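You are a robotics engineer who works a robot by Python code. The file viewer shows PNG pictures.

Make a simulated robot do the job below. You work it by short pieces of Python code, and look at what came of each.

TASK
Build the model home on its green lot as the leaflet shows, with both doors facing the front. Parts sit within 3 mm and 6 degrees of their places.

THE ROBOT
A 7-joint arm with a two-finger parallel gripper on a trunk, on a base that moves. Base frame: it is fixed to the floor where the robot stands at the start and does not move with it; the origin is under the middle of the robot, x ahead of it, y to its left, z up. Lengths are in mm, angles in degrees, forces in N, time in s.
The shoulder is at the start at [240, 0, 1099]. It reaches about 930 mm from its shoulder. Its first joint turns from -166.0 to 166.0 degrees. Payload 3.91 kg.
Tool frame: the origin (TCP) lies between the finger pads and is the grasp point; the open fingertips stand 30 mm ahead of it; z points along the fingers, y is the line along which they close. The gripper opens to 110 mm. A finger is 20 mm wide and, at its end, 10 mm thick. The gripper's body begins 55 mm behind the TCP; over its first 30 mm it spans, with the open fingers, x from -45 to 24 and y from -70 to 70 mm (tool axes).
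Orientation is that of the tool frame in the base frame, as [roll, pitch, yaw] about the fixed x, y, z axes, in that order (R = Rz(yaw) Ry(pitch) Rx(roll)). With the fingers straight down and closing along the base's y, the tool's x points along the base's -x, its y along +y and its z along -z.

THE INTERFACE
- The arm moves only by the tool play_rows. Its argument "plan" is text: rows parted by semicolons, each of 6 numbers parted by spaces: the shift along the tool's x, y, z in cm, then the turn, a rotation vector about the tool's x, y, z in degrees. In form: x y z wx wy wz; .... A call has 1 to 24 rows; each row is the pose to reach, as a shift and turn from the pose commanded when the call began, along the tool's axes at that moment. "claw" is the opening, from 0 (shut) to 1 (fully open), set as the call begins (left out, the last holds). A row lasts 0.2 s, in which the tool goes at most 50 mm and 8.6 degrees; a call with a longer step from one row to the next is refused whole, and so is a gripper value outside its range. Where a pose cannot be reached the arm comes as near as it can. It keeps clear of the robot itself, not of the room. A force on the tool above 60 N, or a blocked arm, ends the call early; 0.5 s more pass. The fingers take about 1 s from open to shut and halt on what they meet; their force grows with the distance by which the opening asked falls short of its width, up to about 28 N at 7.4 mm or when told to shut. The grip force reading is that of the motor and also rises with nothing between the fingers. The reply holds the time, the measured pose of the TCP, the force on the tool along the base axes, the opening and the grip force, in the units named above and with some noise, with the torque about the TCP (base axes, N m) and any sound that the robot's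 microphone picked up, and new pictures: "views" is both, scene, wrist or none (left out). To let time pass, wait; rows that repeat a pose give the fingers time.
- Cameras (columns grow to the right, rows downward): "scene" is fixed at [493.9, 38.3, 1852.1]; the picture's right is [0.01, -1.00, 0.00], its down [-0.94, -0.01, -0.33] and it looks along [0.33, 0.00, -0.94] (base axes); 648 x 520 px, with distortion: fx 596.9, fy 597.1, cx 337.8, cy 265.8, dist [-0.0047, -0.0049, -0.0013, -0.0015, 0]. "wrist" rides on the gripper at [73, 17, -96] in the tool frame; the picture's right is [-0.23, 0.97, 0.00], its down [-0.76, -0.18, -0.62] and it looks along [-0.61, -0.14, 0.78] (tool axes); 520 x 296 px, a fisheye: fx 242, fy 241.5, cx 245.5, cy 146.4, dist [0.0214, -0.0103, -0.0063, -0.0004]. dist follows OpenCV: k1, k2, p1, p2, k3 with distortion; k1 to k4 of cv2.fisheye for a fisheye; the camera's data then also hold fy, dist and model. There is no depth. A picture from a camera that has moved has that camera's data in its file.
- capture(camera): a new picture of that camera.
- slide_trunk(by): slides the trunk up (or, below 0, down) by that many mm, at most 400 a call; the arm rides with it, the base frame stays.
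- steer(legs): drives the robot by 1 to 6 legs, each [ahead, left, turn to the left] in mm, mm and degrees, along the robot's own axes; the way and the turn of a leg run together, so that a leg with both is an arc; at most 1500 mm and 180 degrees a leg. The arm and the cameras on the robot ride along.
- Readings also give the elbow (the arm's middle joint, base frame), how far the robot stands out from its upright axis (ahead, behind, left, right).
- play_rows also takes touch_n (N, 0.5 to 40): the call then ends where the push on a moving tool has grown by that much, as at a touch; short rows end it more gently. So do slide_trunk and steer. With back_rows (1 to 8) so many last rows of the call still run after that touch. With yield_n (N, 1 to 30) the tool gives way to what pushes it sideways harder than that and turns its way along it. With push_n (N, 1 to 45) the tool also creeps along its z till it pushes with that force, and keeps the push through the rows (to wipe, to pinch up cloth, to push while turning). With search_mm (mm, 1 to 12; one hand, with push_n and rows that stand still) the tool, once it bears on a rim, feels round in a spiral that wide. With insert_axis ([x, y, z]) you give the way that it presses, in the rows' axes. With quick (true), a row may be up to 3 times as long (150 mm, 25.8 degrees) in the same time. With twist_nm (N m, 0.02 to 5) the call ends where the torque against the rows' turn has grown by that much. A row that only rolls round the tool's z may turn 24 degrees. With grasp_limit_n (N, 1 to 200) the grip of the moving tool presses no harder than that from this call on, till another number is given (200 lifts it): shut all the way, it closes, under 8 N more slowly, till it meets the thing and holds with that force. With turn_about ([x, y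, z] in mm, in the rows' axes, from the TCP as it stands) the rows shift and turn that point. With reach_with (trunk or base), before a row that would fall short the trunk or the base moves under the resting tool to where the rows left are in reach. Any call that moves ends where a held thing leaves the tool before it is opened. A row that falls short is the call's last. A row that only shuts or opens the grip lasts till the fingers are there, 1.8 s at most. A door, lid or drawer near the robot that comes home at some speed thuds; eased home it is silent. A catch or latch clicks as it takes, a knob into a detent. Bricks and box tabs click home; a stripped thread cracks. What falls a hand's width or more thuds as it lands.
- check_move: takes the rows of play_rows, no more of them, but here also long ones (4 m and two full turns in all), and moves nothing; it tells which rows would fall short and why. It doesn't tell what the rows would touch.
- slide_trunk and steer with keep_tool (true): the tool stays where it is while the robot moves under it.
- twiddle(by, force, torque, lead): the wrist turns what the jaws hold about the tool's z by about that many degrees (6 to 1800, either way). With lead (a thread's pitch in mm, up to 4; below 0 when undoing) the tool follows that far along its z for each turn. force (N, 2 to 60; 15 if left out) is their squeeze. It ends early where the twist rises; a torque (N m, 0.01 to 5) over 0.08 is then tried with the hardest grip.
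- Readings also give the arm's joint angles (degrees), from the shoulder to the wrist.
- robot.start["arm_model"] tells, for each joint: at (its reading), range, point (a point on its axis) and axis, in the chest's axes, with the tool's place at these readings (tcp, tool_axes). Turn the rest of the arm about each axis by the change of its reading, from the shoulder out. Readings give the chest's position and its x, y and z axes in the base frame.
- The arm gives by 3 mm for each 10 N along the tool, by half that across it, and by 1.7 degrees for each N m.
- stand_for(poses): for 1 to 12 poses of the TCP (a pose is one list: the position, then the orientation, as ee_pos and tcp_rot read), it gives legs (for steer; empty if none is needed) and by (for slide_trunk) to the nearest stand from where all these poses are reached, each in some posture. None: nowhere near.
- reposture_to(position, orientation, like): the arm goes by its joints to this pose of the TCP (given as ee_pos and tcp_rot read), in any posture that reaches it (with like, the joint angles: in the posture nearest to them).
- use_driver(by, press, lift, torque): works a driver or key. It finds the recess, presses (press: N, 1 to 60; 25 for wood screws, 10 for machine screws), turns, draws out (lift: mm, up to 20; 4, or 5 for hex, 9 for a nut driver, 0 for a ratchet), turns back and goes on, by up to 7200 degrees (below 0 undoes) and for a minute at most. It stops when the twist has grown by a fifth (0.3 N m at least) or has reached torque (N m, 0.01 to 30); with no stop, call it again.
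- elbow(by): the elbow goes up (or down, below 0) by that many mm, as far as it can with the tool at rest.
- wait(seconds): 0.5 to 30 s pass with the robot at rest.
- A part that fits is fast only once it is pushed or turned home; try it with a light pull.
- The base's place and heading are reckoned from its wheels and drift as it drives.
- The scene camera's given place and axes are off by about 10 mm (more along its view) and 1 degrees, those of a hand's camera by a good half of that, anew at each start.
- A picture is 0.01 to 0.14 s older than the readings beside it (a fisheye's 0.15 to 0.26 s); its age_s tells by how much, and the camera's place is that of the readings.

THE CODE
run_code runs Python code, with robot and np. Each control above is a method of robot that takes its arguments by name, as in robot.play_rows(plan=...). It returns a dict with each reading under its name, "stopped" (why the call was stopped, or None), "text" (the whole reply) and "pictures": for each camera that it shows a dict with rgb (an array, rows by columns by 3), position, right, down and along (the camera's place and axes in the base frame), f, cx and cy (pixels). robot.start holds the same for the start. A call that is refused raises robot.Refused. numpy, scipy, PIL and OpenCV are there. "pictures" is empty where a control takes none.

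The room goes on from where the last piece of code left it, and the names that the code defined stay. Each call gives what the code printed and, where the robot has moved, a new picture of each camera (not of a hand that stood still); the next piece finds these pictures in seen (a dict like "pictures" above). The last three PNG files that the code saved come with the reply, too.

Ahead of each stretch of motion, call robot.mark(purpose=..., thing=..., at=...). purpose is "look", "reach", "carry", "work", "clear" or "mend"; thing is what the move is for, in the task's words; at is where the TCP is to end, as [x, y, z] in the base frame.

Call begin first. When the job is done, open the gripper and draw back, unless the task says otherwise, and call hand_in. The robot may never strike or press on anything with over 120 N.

Request:
begin()

```text
The code runs in /workdir/runs/start0.
t: 0.0
ee_pos: [454.1, 217.9, 1118.1]
tcp_rot: [-179.9, 0.0, -180.0]
ft_force: [-0.2, 0.0, -0.2]
wrist_torque: [0.01, 0.01, 0.02]
gripper_width: 109.9
finger_force: 0.1
joint angles: [-109.0, 98.1, 53.4, 128.0, -120.8, -112.2, -27.9]
elbow: [150.9, 343.1, 1170.1]
trunk travel left (down, up): [-614.0, 68.0]
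robot x, y, heading: [-3.1, -2.4, 0.1]
stands out: [503.0, 340.0, 417.0, 340.0]
chest position: [139.2, -0.5, 1099.1]
chest axes: [[1.0, 0.0, 0.0], [0.0, 1.0, 0.0], [0.0, 0.0, 1.0]]
at 0 s; pictures: scene, wrist
```

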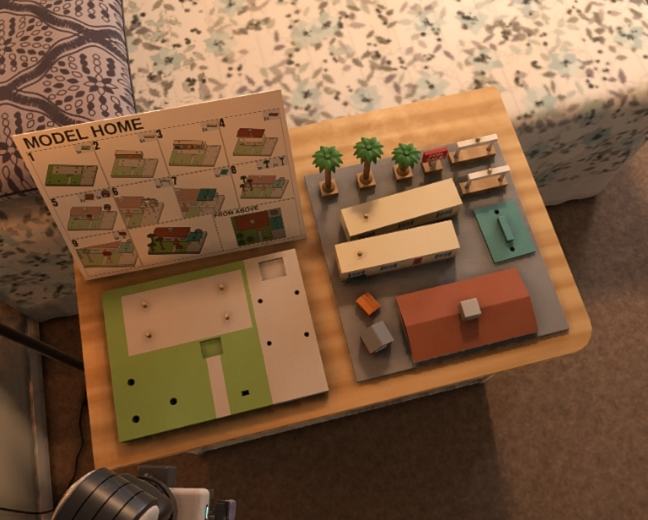

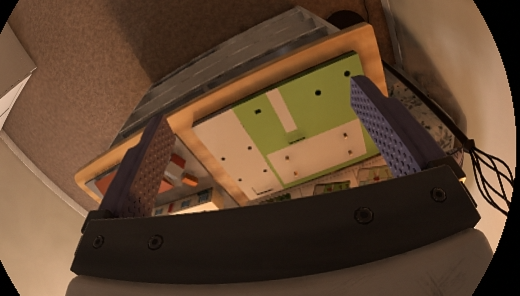

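```python
import cv2, os
from PIL import Image
print(os.getcwd())
s=robot.start
print(s.keys())
for k,v in s.items():
    if k not in('pictures',): print(k, v)
for c,p in s['pictures'].items():
    print(c,{k:(v if k!='rgb' else v.shape) for k,v in p.items()})
def crop(img,x0,y0,x1,y1,sc,name):
    im=cv2.resize(img[y0:y1,x0:x1],None,fx=sc,fy=sc,interpolation=cv2.INTER_CUBIC)
    Image.fromarray(im).save(name)
sc0=s['pictures']['scene']
crop(sc0['rgb'],0,80,320,290,5,'a.png')
crop(sc0['rgb'],290,110,590,390,4,'b.png')
crop(sc0['rgb'],80,230,350,460,4,'c.png')
```

```text
/workdir/runs/start0
dict_keys(['stopped', 'text', 't', 'ee_pos', 'tcp_rot', 'ft_force', 'wrist_torque', 'gripper_width', 'finger_force', 'joint angles', 'elbow', 'trunk travel left (down, up)', 'robot x, y, heading', 'stands out', 'chest position', 'chest axes', 'pictures', 'arm_model'])
stopped None
text t: 0.0
ee_pos: [454.1, 217.9, 1118.1]
tcp_rot: [-179.9, 0.0, -180.0]
ft_force: [-0.2, 0.0, -0.2]
wrist_torque: [0.01, 0.01, 0.02]
gripper_width: 109.9
finger_force: 0.1
joint angles: [-109.0, 98.1, 53.4, 128.0, -120.8, -112.2, -27.9]
elbow: [150.9, 343.1, 1170.1]
trunk travel left (down, up): [-614.0, 68.0]
robot x, y, heading: [-3.1, -2.4, 0.1]
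stands out: [503.0, 340.0, 417.0, 340.0]
chest position: [139.2, -0.5, 1099.1]
chest axes: [[1.0, 0.0, 0.0], [0.0, 1.0, 0.0], [0.0, 0.0, 1.0]]
t 0.0
ee_pos [454.1, 217.9, 1118.1]
tcp_rot [-179.9, 0.0, -180.0]
ft_force [-0.2, 0.0, -0.2]
wrist_torque [0.01, 0.01, 0.02]
gripper_width 109.9
finger_force 0.1
joint angles [-109.0, 98.1, 53.4, 128.0, -120.8, -112.2, -27.9]
elbow [150.9, 343.1, 1170.1]
trunk travel left (down, up) [-614.0, 68.0]
robot x, y, heading [-3.1, -2.4, 0.1]
stands out [503.0, 340.0, 417.0, 340.0]
chest position [139.2, -0.5, 1099.1]
chest axes [[1.0, 0.0, 0.0], [0.0, 1.0, 0.0], [0.0, 0.0, 1.0]]
arm_model {'at': [-109.03, 98.09, 53.41, 127.99, -120.8, -112.21, -27.86], 'range': [[-164.0, 164.0], [-66.0, 124.0], [-147.0, 147.0], [2.0, 147.0], [-164.0, 164.0], [-115.0, 115.0], [-172.0, 172.0]], 'point': [[100.0, 0.0, 100.0], [100.0, 0.0, 0.0], [65.1, 101.1, 15.2], [11.6, 343.4, 71.5], [114.0, 323.6, 131.8], [314.3, 217.7, 224.4], [314.3, 217.7, 154.4]], 'axis': [[0.0, 0.0, -1.0], [0.9454, 0.326, 0.0], [-0.3227, 0.936, 0.1407], [0.5266, 0.3011, -0.795], [0.8185, -0.4323, 0.3784], [-0.467, -0.8842, -0.0002], [0.0004, -0.0001, -1.0]], 'slides': [False, False, False, False, False, False, False], 'tcp': [314.4, 217.7, 19.4], 'tool_axes': [[-1.0, -0.0004, -0.0004], [-0.0004, 1.0, -0.0001], [0.0004, -0.0001, -1.0]]}
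scene {'position': array([ 493.9,   38.3, 1852.1]), 'right': array([ 0.0118, -0.9999,  0.    ]), 'down': array([-0.9428, -0.0111, -0.3332]), 'along': array([ 0.3332,  0.0039, -0.9428]), 'f': 596.9, 'cx': 337.8, 'cy': 265.8, 'fy': 597.1, 'dist': array([-0.0047, -0.0049, -0.0013, -0.0015,  0.    ]), 'model': 'radial', 'age_s': 0.077, 'rgb': (520, 648, 3)}
wrist {'position': array([ 382.7,  234. , 1214.9]), 'right': array([ 2.273e-01,  9.738e-01, -2.000e-04]), 'down': array([ 0.7613, -0.1777,  0.6235]), 'along': array([ 0.6072, -0.1419, -0.7818]), 'f': 242.0, 'cx': 245.5, 'cy': 146.4, 'fy': 241.5, 'dist': array([ 0.0214, -0.0103, -0.0063, -0.0004]), 'model': 'fisheye', 'age_s': 0.195, 'rgb': (296, 520, 3)}
at 0 s; pictures: a.png, b.png, c.png
```

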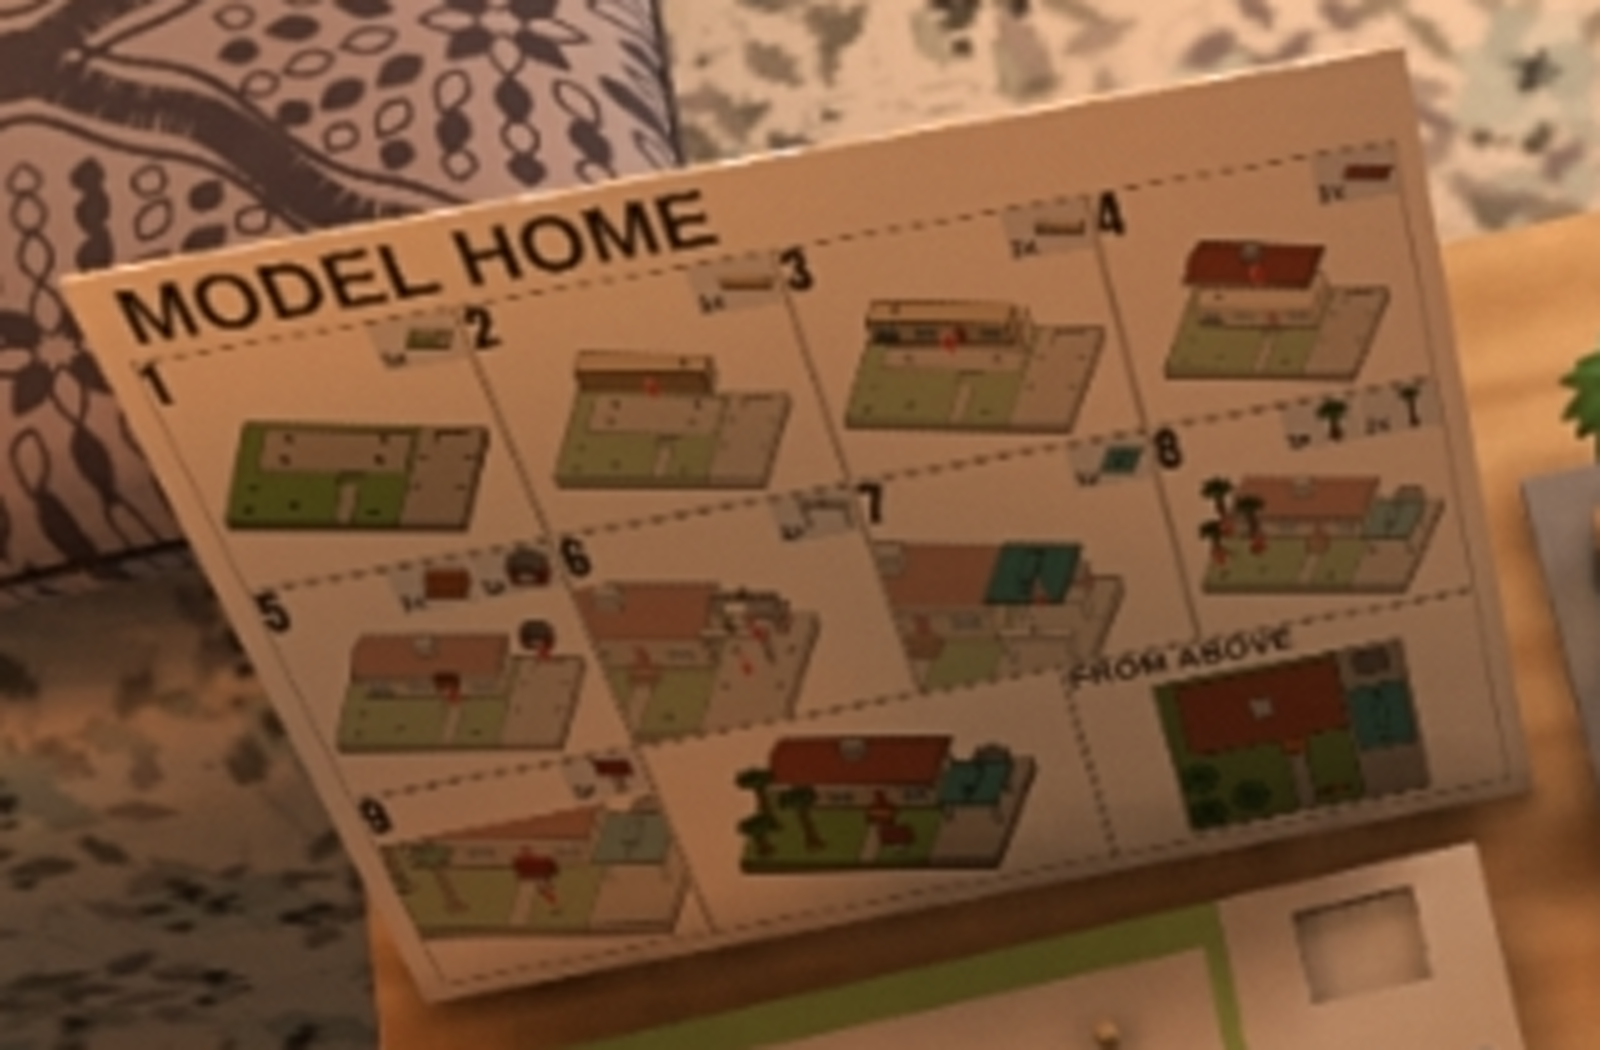

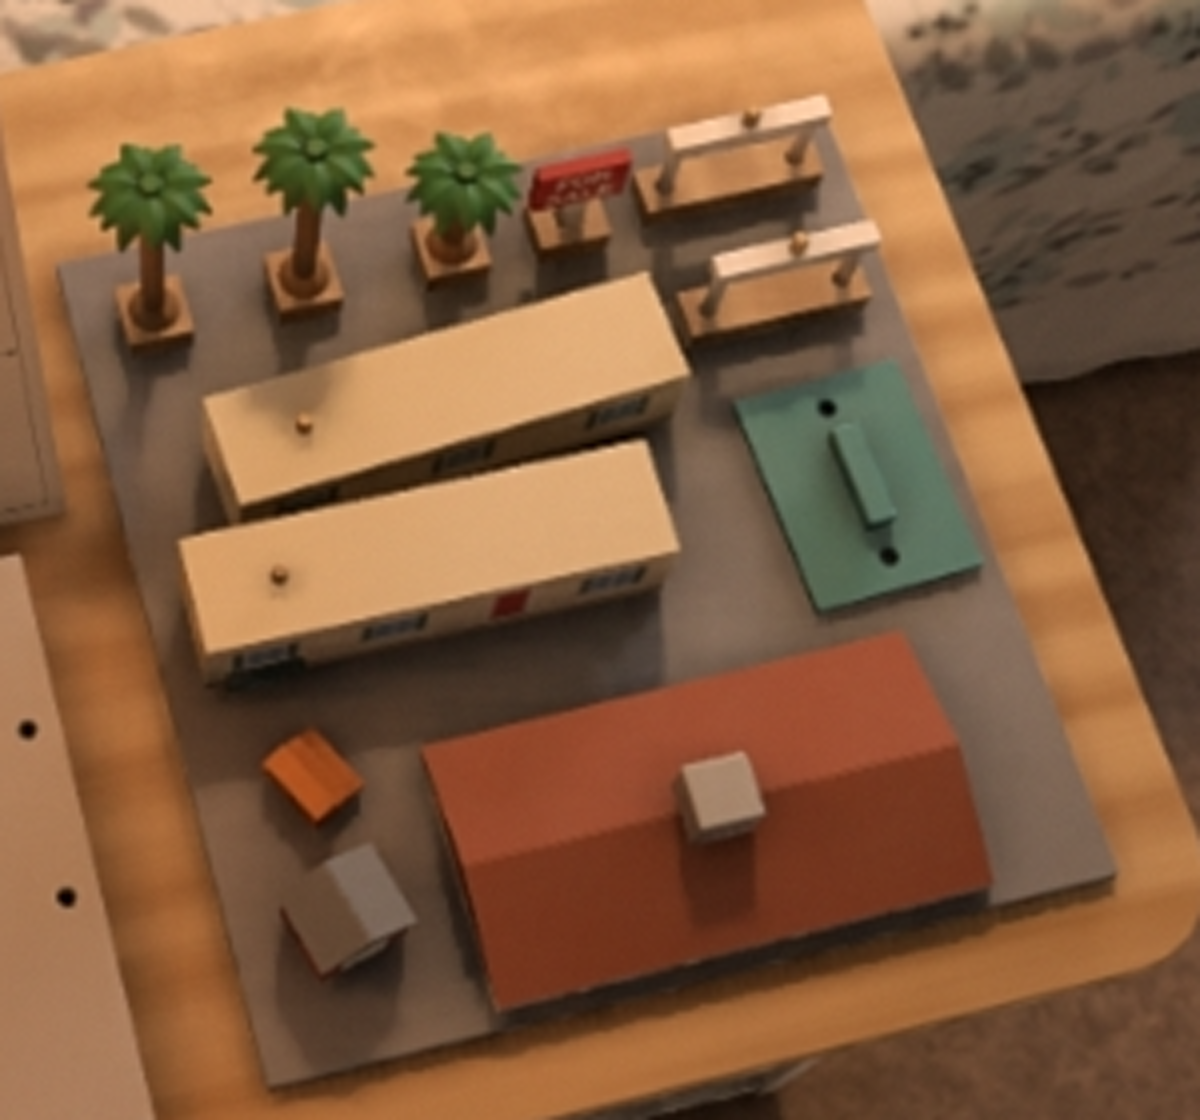

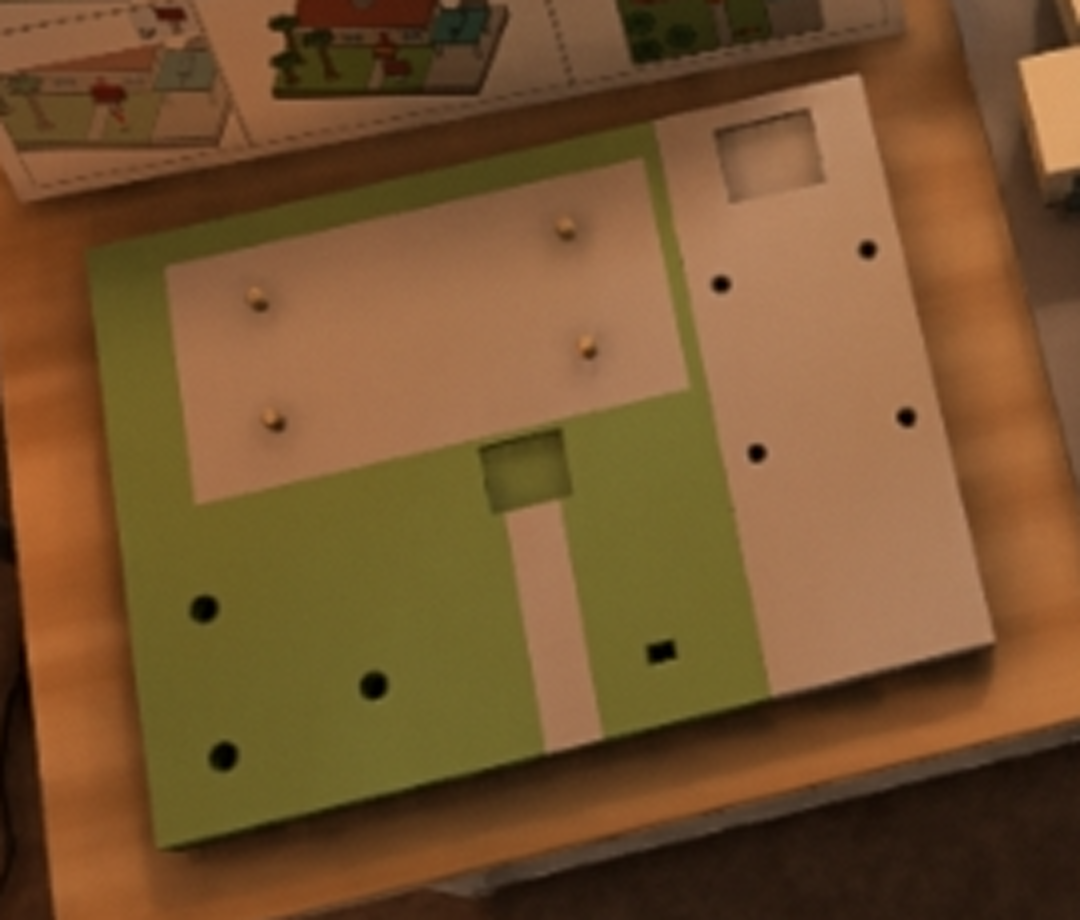

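```python
def avgcap(cam,n=8):
    ims=[]
    for i in range(n):
        r=robot.capture(camera=cam); p=r['pictures'][cam]; ims.append(p['rgb'].astype(np.float32))
    p=dict(p); p['f32']=np.mean(ims,0); p['rgb']=np.clip(p['f32']+.5,0,255).astype(np.uint8); p['r']={k:v for k,v in r.items() if k!='pictures'}
    p['sd']=np.std(ims,0).mean()
    return p
S0=avgcap('scene',16); W0=avgcap('wrist',8)
print(S0['r']['text'],S0['sd'],W0['sd'],S0['position'])
src=np.float32([[62/5,275/5+80],[1403/5,50/5+80],[1530/5,790/5+80],[430/5,1000/5+80]])-0.4
dst=np.float32([[0,0],[2100,0],[2100,1500],[0,1500]])
H=cv2.getPerspectiveTransform(src,dst)
L=cv2.warpPerspective(S0['f32'],H,(2100,1500),flags=cv2.INTER_LANCZOS4)
bg=cv2.GaussianBlur(cv2.dilate(L,np.ones((151,151))),(0,0),80)
Ln=np.clip(L/bg*255,0,255).astype(np.uint8)
Image.fromarray(Ln[100:1100,:1100]).save('a.png');Image.fromarray(Ln[100:1100,1000:]).save('b.png');Image.fromarray(Ln[950:,:]).save('c.png')
```

```text
taken 0.77675694 2.5371687 [ 493.9   38.3 1852.1]
at 0 s; pictures: a.png, b.png
```

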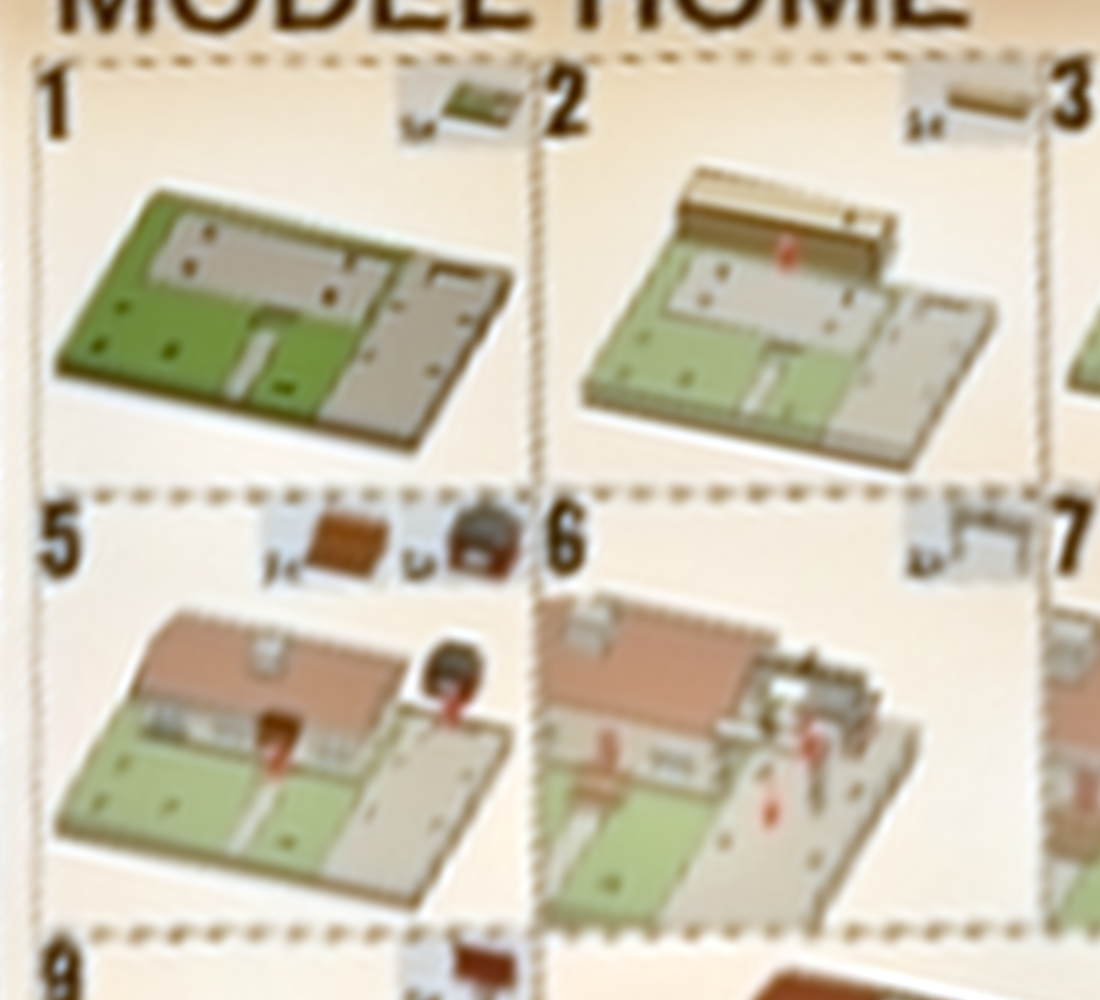

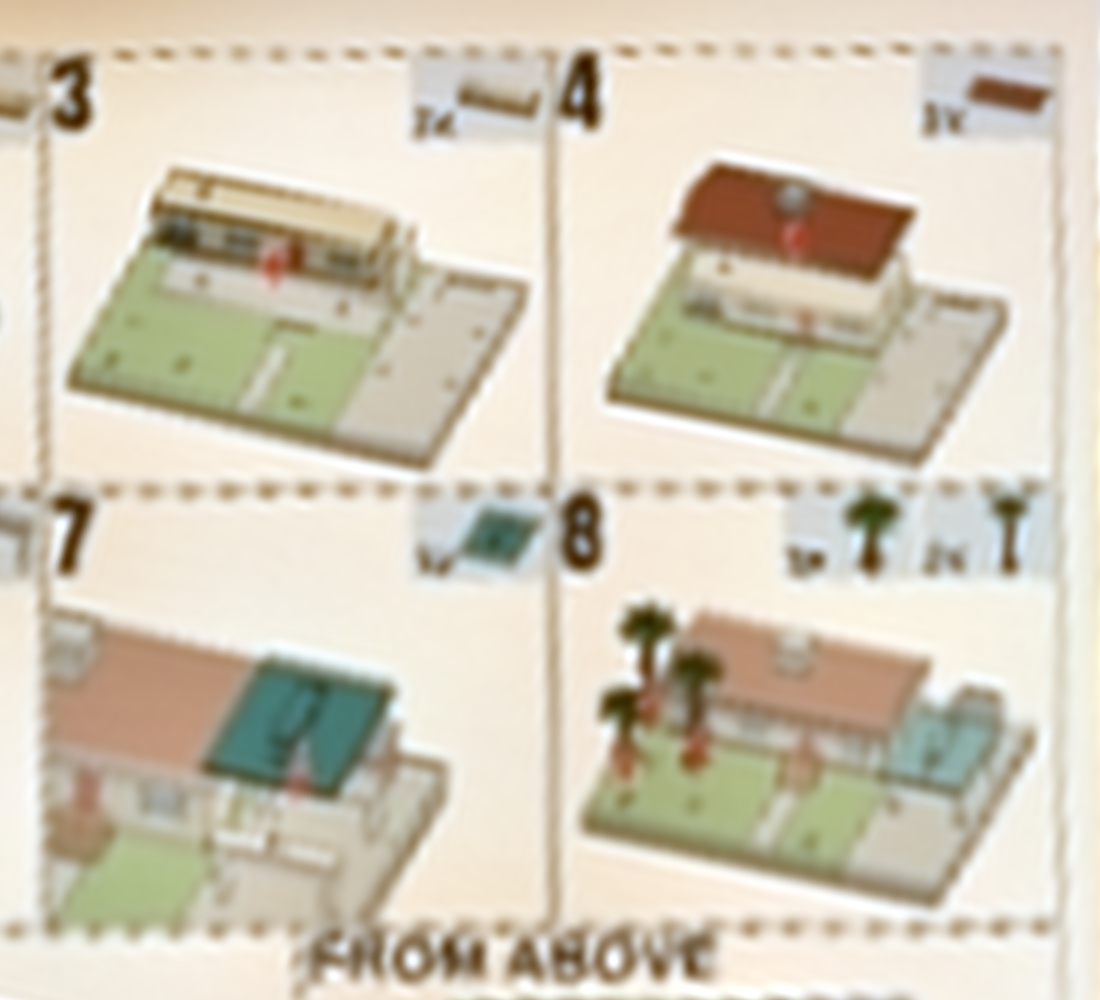

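View /workdir/runs/start0/c.png

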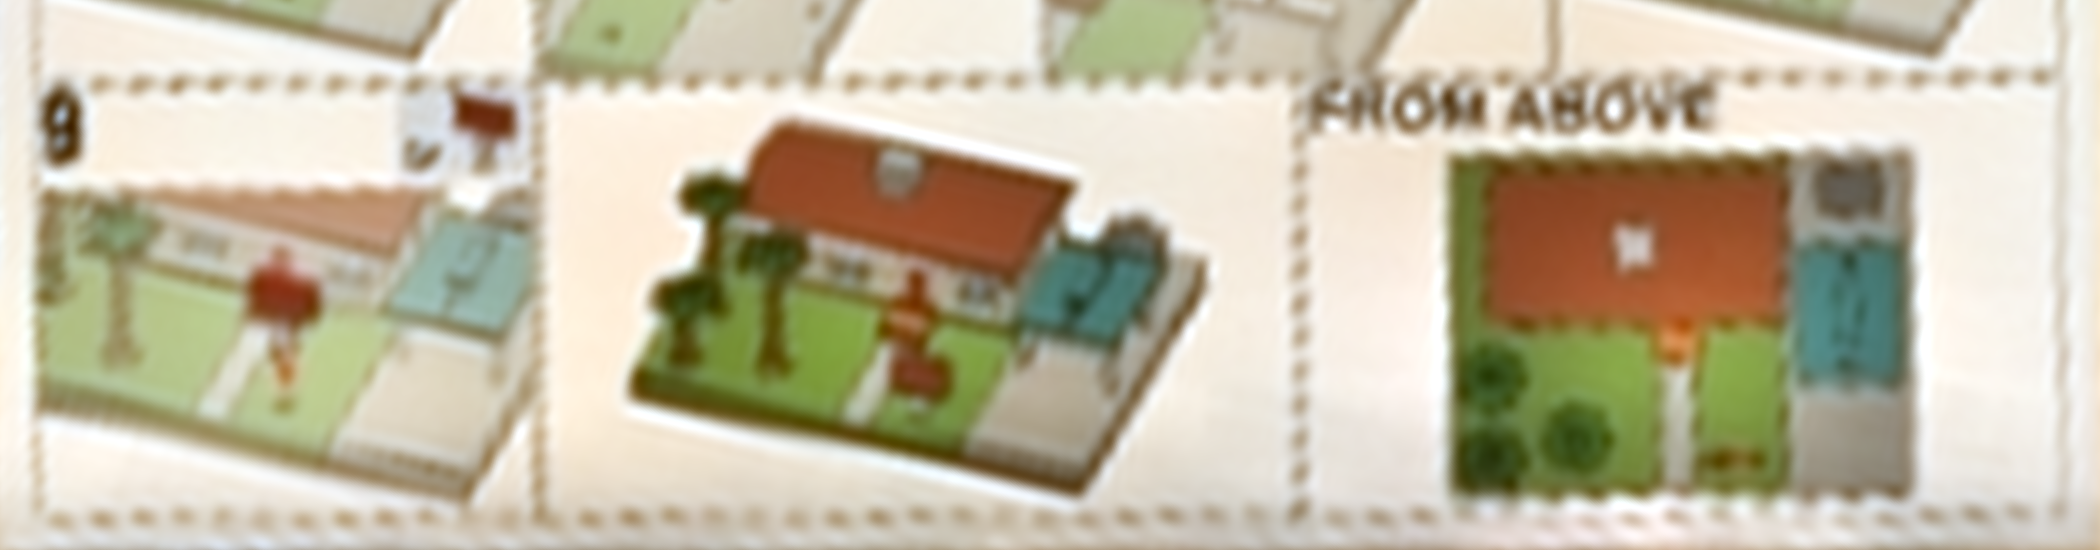

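```python
from scipy.spatial.transform import Rotation as Rot
from scipy.optimize import least_squares
np.set_printoptions(precision=2,suppress=True,linewidth=160)
def camR(p): 
    R=np.stack([p['right'],p['down'],p['along']],1); u,_,vt=np.linalg.svd(R); return u@vt
KS=dict(f=596.9,fy=597.1,cx=337.8,cy=265.8,dist=np.array([-0.0047,-0.0049,-0.0013,-0.0015,0]),model='radial')
KW=dict(f=242.,fy=241.5,cx=245.5,cy=146.4,dist=np.array([0.0214,-0.0103,-0.0063,-0.0004]),model='fisheye')
def projc(K,X):
    X=np.atleast_2d(X); d=K['dist']
    if K['model']=='fisheye':
        r=np.hypot(X[:,0],X[:,1])+1e-12; th=np.arctan2(r,X[:,2]); t2=th*th
        td=th*(1+d[0]*t2+d[1]*t2**2+d[2]*t2**3+d[3]*t2**4)
        x=X[:,0]/r*td;y=X[:,1]/r*td
    else:
        a=X[:,0]/X[:,2];b=X[:,1]/X[:,2];r2=a*a+b*b;k=1+d[0]*r2+d[1]*r2**2+d[4]*r2**3
        x=a*k+2*d[2]*a*b+d[3]*(r2+2*a*a);y=b*k+d[2]*(r2+2*b*b)+2*d[3]*a*b
    return np.stack([K['f']*x+K['cx'],K['fy']*y+K['cy']],1)
def rayc(K,uv):
    uv=np.atleast_2d(np.array(uv,float));d=K['dist']
    x=(uv[:,0]-K['cx'])/K['f'];y=(uv[:,1]-K['cy'])/K['fy']
    if K['model']=='fisheye':
        td=np.hypot(x,y)+1e-12;th=td.copy()
        for i in range(20):
            t2=th*th; th=td/(1+d[0]*t2+d[1]*t2**2+d[2]*t2**3+d[3]*t2**4)
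        return np.stack([x/td*np.sin(th),y/td*np.sin(th),np.cos(th)],1)
    M=np.array([[K['f'],0,K['cx']],[0,K['fy'],K['cy']],[0,0,1]])
    q=cv2.undistortPoints(uv.reshape(-1,1,2),M,d).reshape(-1,2)
    v=np.c_[q,np.ones(len(q))];return v/np.linalg.norm(v,axis=1)[:,None]
class Cam:
    def __init__(s,K,R,t): s.K=K;s.R=np.array(R);s.t=np.array(t,float)
    def proj(s,X): return projc(s.K,(np.atleast_2d(X)-s.t)@s.R)
    def ray(s,uv): return rayc(s.K,uv)@s.R.T
    def onz(s,uv,z):
        d=s.ray(uv);return s.t+d*((z-s.t[2])/d[:,2])[:,None]
def nomcam(p): return Cam(KW if p['model']=='fisheye' else KS,camR(p),p['position'])
def tri(obs):
    A=np.zeros((3,3));b=np.zeros(3)
    for c,uv in obs:
        d=c.ray(uv)[0];M=np.eye(3)-np.outer(d,d);A+=M;b+=M@c.t
    X=np.linalg.solve(A,b);return X,[ (c.proj(X)[0]-uv).round(1) for c,uv in obs]
def zoom(img,x0,y0,x1,y1,sc,name,pts=None,lines=None,gain=1.0,gamma=1.0,step=10,grid=True):
    if isinstance(img,dict): img=img.get('f32',img['rgb'])
    img=img.astype(np.float32)
    M=np.float32([[sc,0,-x0*sc],[0,sc,-y0*sc]])  # out pixel = (in-x0)*sc  (pixel centres)
    im=cv2.warpAffine(img,M,(int((x1-x0)*sc),int((y1-y0)*sc)),flags=cv2.INTER_CUBIC)
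    im=(np.clip(im*gain/255,0,1)**gamma*255).astype(np.uint8)
    if grid:
        for x in range(int(np.ceil(x0/step)*step),x1,step):
            X=int((x-x0)*sc);cv2.line(im,(X,0),(X,8),(255,255,0),1);cv2.putText(im,str(x),(X+2,20),0,0.4,(255,255,0),1)
        for y in range(int(np.ceil(y0/step)*step),y1,step):
            Y=int((y-y0)*sc);cv2.line(im,(0,Y),(8,Y),(255,255,0),1);cv2.putText(im,str(y),(10,Y+4),0,0.4,(255,255,0),1)
    if pts is not None:
        for q in np.atleast_2d(pts):
            cv2.drawMarker(im,(int(round((q[0]-x0)*sc)),int(round((q[1]-y0)*sc))),(0,255,255),cv2.MARKER_CROSS,9,1)
    if lines is not None:
        for l in lines:
            cv2.polylines(im,[np.round((np.array(l)-[x0,y0])*sc*16).astype(np.int32)],False,(0,255,255),1,cv2.LINE_AA,4)
    if name: Image.fromarray(im).save(name)
    return im
zoom(W0,170,30,410,220,6,'a.png',gain=1.5)
zoom(S0,90,240,340,450,6,'b.png',gain=1.2)
```

```text
at 0 s; pictures: a.png, b.png
```

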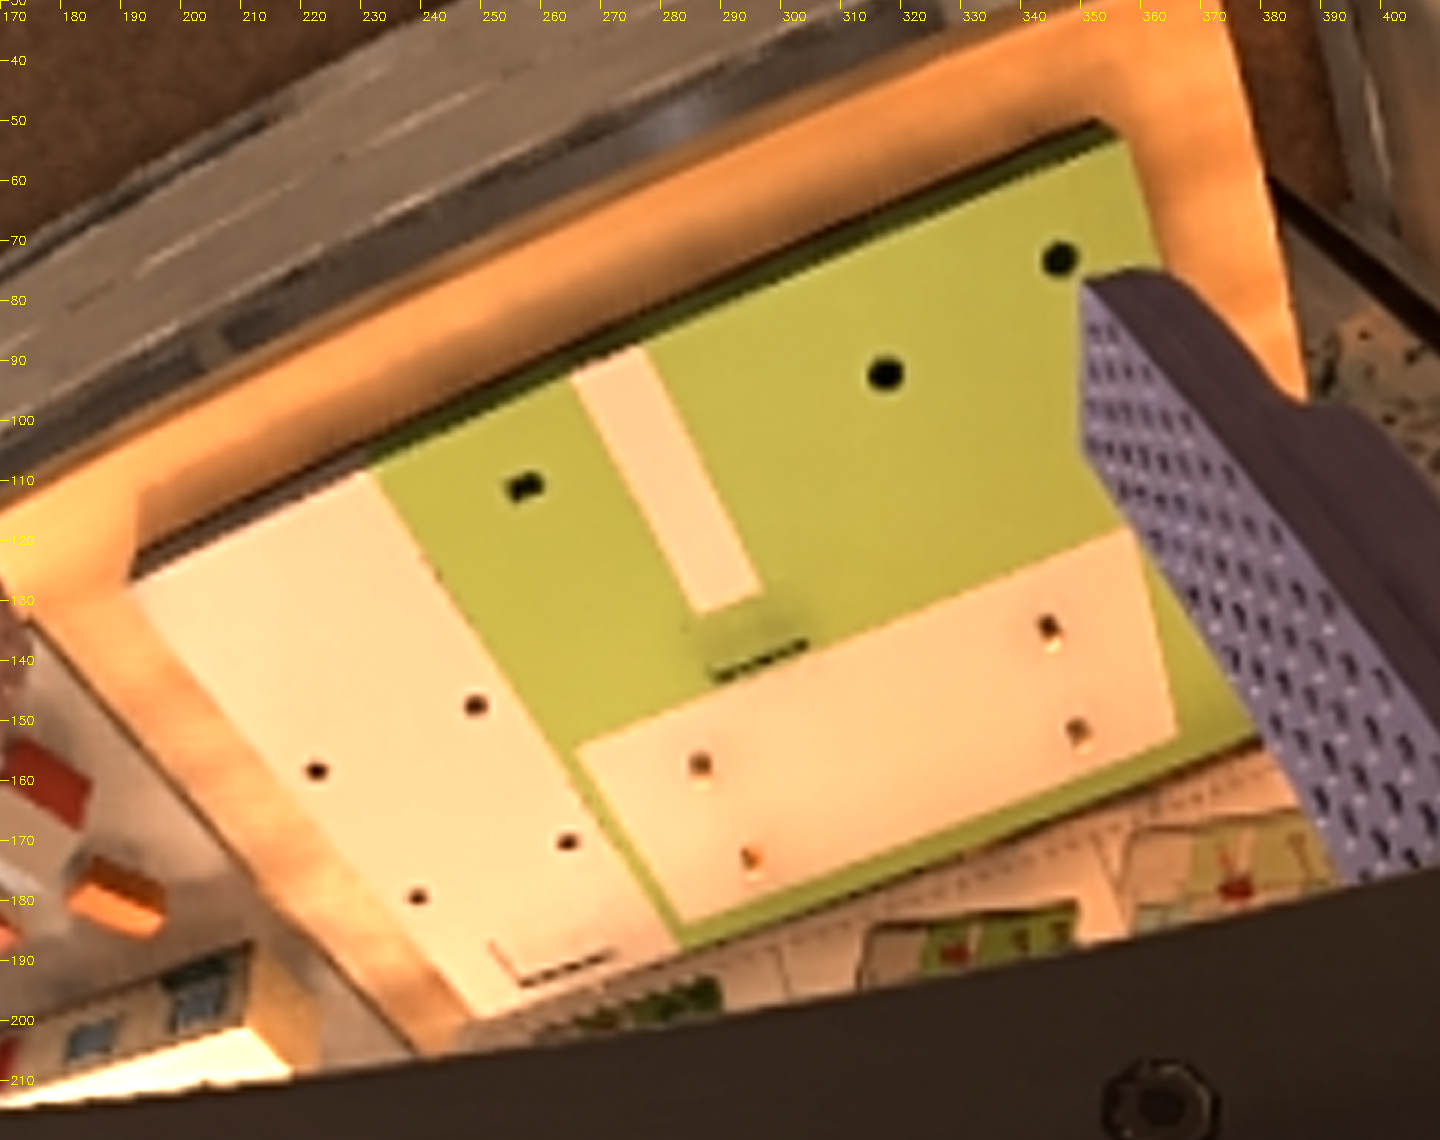

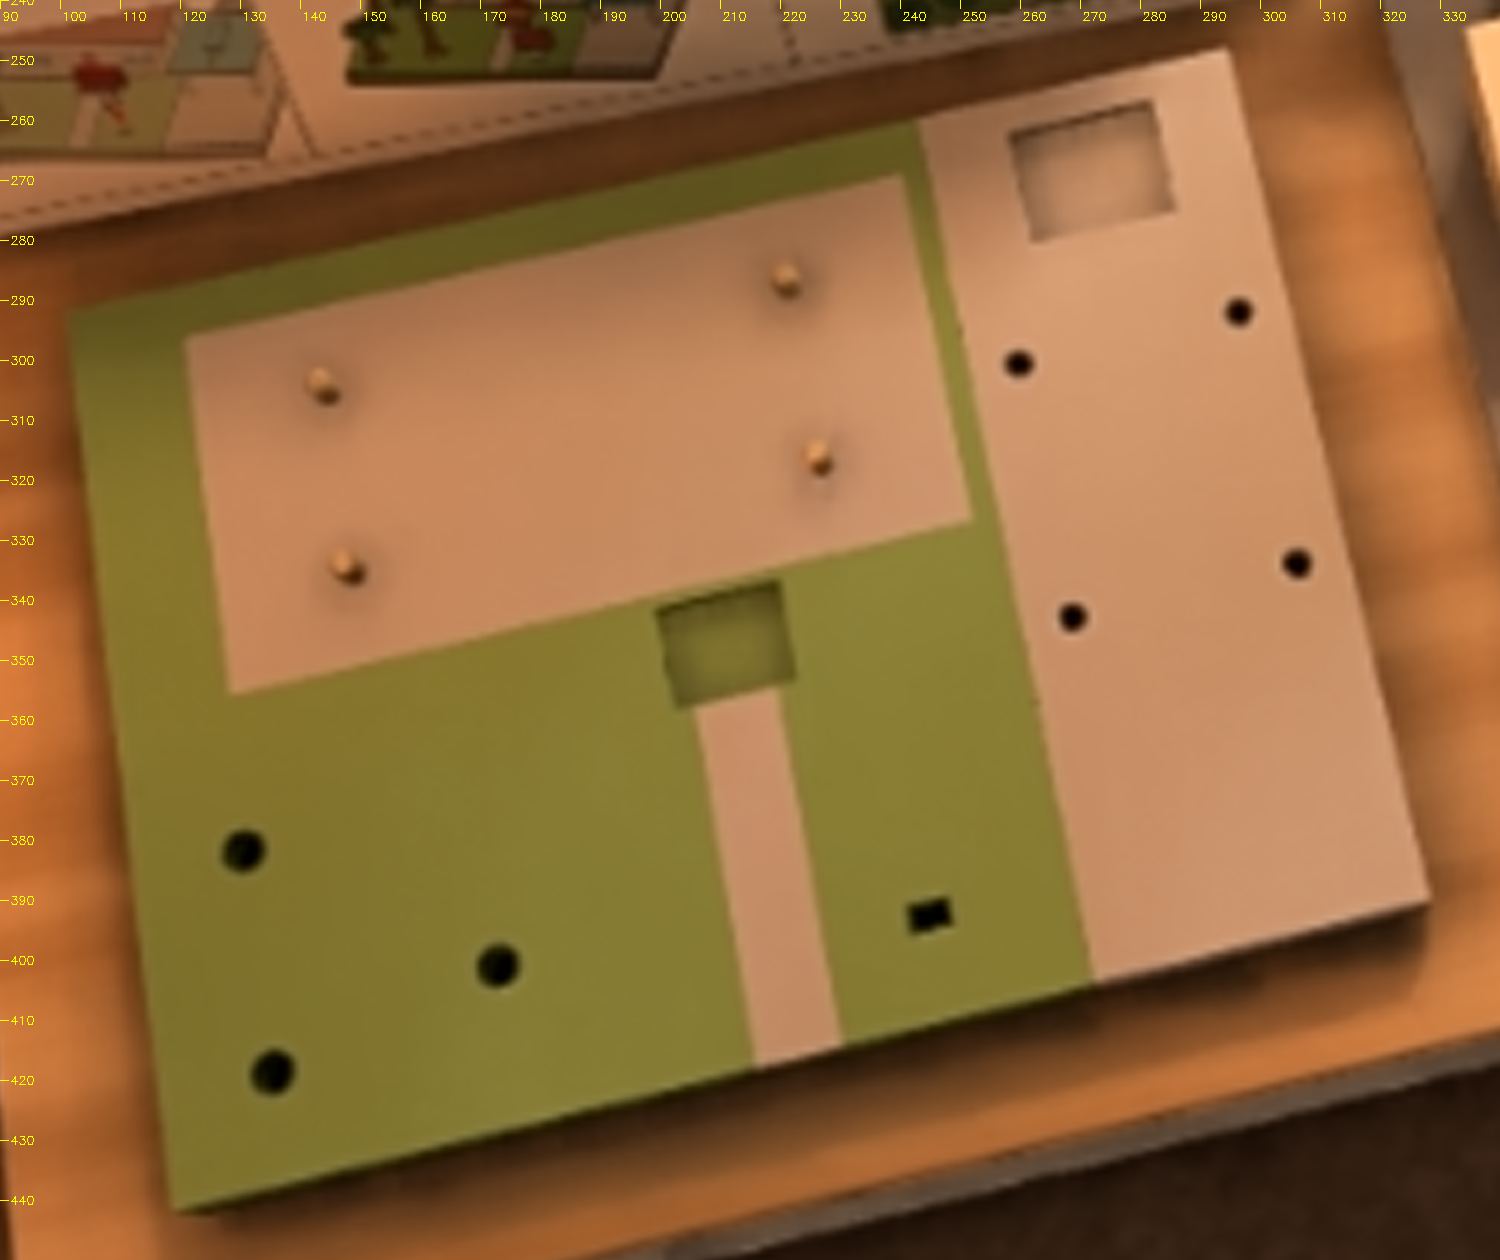

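```python
def blob(p,uv,r=5):
    img=p.get('f32',p['rgb']).astype(np.float32); g=((img/255)**1.0).mean(2)
    u,v=uv
    for it in range(4):
        x0,y0=int(round(u))-r-2,int(round(v))-r-2
        yy,xx=np.mgrid[y0:y0+2*r+5,x0:x0+2*r+5]; G=g[yy,xx]; d=np.hypot(xx-u,yy-v)
        bg=np.median(G[(d>r)&(d<r+2)]); lo=G[d<=r].min()
        w=np.clip((bg-G)/(bg-lo)-0.15,0,0.7)*(d<=r)
        u,v=(w*xx).sum()/w.sum(),(w*yy).sum()/w.sum()
    return np.array([u,v])
oS={k:blob(S0,v,6 if k[1] in 'PS' else 4) for k,v in dict(hP1=(130.6,381.7),hP2=(135.5,418.6),hP3=(173,400.9),hS=(244.9,392.5),hC1=(259.8,300.5),hC2=(296.5,292),hC3=(268.8,342.8),hC4=(306.3,333.9)).items()}
oW={k:blob(W0,v,4 if k[1] in 'PS' else 3) for k,v in dict(hP2=(346.5,73.1),hP3=(317.6,92.3),hS=(257.5,111),hC1=(264.6,170.3),hC2=(239.6,179.4),hC3=(249.3,147.5),hC4=(222.8,158.5)).items()}
oS.update({k:np.array(v) for k,v in dict(cFL=(118.5,441.8),cFR=(328.5,390),cBR=(294.5,247.8),cBL=(101,291.8),pFL=(128.2,355.8),pFR=(252,326.6),pBR=(240.3,268.7),pBL=(120.8,296.3),wFL=(215.8,418),wFR=(230.5,414.2),dF=(272.5,403.8),dB=(243,259.8)).items()})
oW.update({k:np.array(v) for k,v in dict(cFL=(357.5,53),cFR=(191.5,127),cBR=(250,200),pFL=(358,117.5),pFR=(265.7,154.3),pBR=(284,184),pBL=(366.5,152.3),wFL=(264.8,92.5),wFR=(277.3,87.2),dF=(231,108.3),dB=(283.5,188.3)).items()})
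cs=nomcam(S0);cw=nomcam(W0)
for k in oW: print(k,oS[k],oW[k],*tri([(cs,oS[k]),(cw,oW[k])]))
print(W0['r'])
```

```text
hP2 [135.48 418.67] [346.62  73.24] [585.15 393.34 778.84] [array([-0.1,  0. ]), array([-0.1,  0. ])]
hP3 [172.99 400.97] [317.59  92.37] [615.97 329.22 782.23] [array([0.3, 0. ]), array([0.2, 0. ])]
hS [244.88 392.52] [257.44 111.07] [630.97 202.2  787.67] [array([0.6, 0.4]), array([0.6, 0.2])]
hC1 [259.81 300.61] [264.61 170.3 ] [799.84 185.77 786.98] [array([0.4, 0.2]), array([0.3, 0.1])]
hC2 [296.45 291.98] [239.6  179.45] [816.87 118.14 787.85] [array([0.5, 0.3]), array([0.4, 0.1])]
hC3 [268.78 342.84] [249.26 147.55] [720.31 164.86 787.66] [array([0.5, 0.3]), array([0.4, 0.1])]
hC4 [306.16 333.92] [222.74 158.53] [736.79  97.53 790.15] [array([0.5, 0.4]), array([0.5, 0.2])]
cFL [118.5 441.8] [357.5  53. ] [545.9  418.97 776.61] [array([-0.3,  0.1]), array([-0.3,  0.1])]
cFR [328.5 390. ] [191.5 127. ] [637.03  55.56 786.88] [array([0.4, 0.4]), array([0.4, 0.2])]
cBR [294.5 247.8] [250 200] [905.49 125.39 787.14] [array([0.3, 0.1]), array([0.2, 0.1])]
pFL [128.2 355.8] [358.  117.5] [695.02 419.01 782.47] [array([-0.2,  0. ]), array([-0.1,  0. ])]
pFR [252.  326.6] [265.7 154.3] [750.73 197.43 785.17] [array([0.5, 0.2]), array([0.4, 0.1])]
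pBR [240.3 268.7] [284 184] [862.39 226.46 786.31] [array([0.2, 0.1]), array([0.2, 0. ])]
pBL [120.8 296.3] [366.5 152.3] [806.32 448.25 782.94] [array([-0.9,  0. ]), array([-0.6,  0.1])]
wFL [215.8 418. ] [264.8  92.5] [578.56 233.54 827.82] [array([5.4, 3.3]), array([5.6, 2. ])]
wFR [230.5 414.2] [277.3  87.2] [601.23 242.15 747.08] [array([-4.8, -2. ]), array([-4.4, -0.9])]
dF [272.5 403.8] [231.  108.3] [611.38 152.17 790.32] [array([0.8, 0.6]), array([0.8, 0.3])]
dB [243.  259.8] [283.5 188.3] [880.94 222.93 784.77] [array([0.1, 0. ]), array([0.1, 0. ])]
{'stopped': None, 'text': 'taken', 'taken': ''}
at 0 s; pictures: none, as the robot has not moved
```

```python
oW['wFL'],oW['wFR']=oW['wFR'],oW['wFL']
def Rrpy(a): return Rot.from_euler('xyz',a,degrees=True).as_matrix()
R0=Rrpy(s['tcp_rot']);p0=np.array(s['ee_pos'])
w0=s['pictures']['wrist']
print(R0.T@camR(w0), R0.T@(w0['position']-p0))
print(W0['position'],camR(W0),w0['position'])
for i in range(4):
    p=robot.capture(camera='wrist')['pictures']['wrist'];print(p['position'],p['along'].tolist())
zoom(S0,300,125,430,225,12,'a.png',gain=1.1)
zoom(S0,410,125,540,225,12,'b.png',gain=1.1)
zoom(S0,335,275,425,365,14,'c.png',gain=1.4)
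```

```text
[[-0.23 -0.76 -0.61]
 [ 0.97 -0.18 -0.14]
 [-0.   -0.62  0.78]] [ 71.4   15.93 -96.83]
[ 382.7  234.  1214.9] [[ 0.23  0.76  0.61]
 [ 0.97 -0.18 -0.14]
 [-0.    0.62 -0.78]] [ 382.7  234.  1214.9]
[ 382.7  234.  1214.9] [0.6072, -0.1419, -0.7818]
[ 382.7  234.  1214.9] [0.6072, -0.1419, -0.7818]
[ 382.7  234.  1214.9] [0.6072, -0.1419, -0.7818]
[ 382.7  234.  1214.9] [0.6072, -0.1419, -0.7818]
at 0 s; pictures: a.png, b.png, c.png
```

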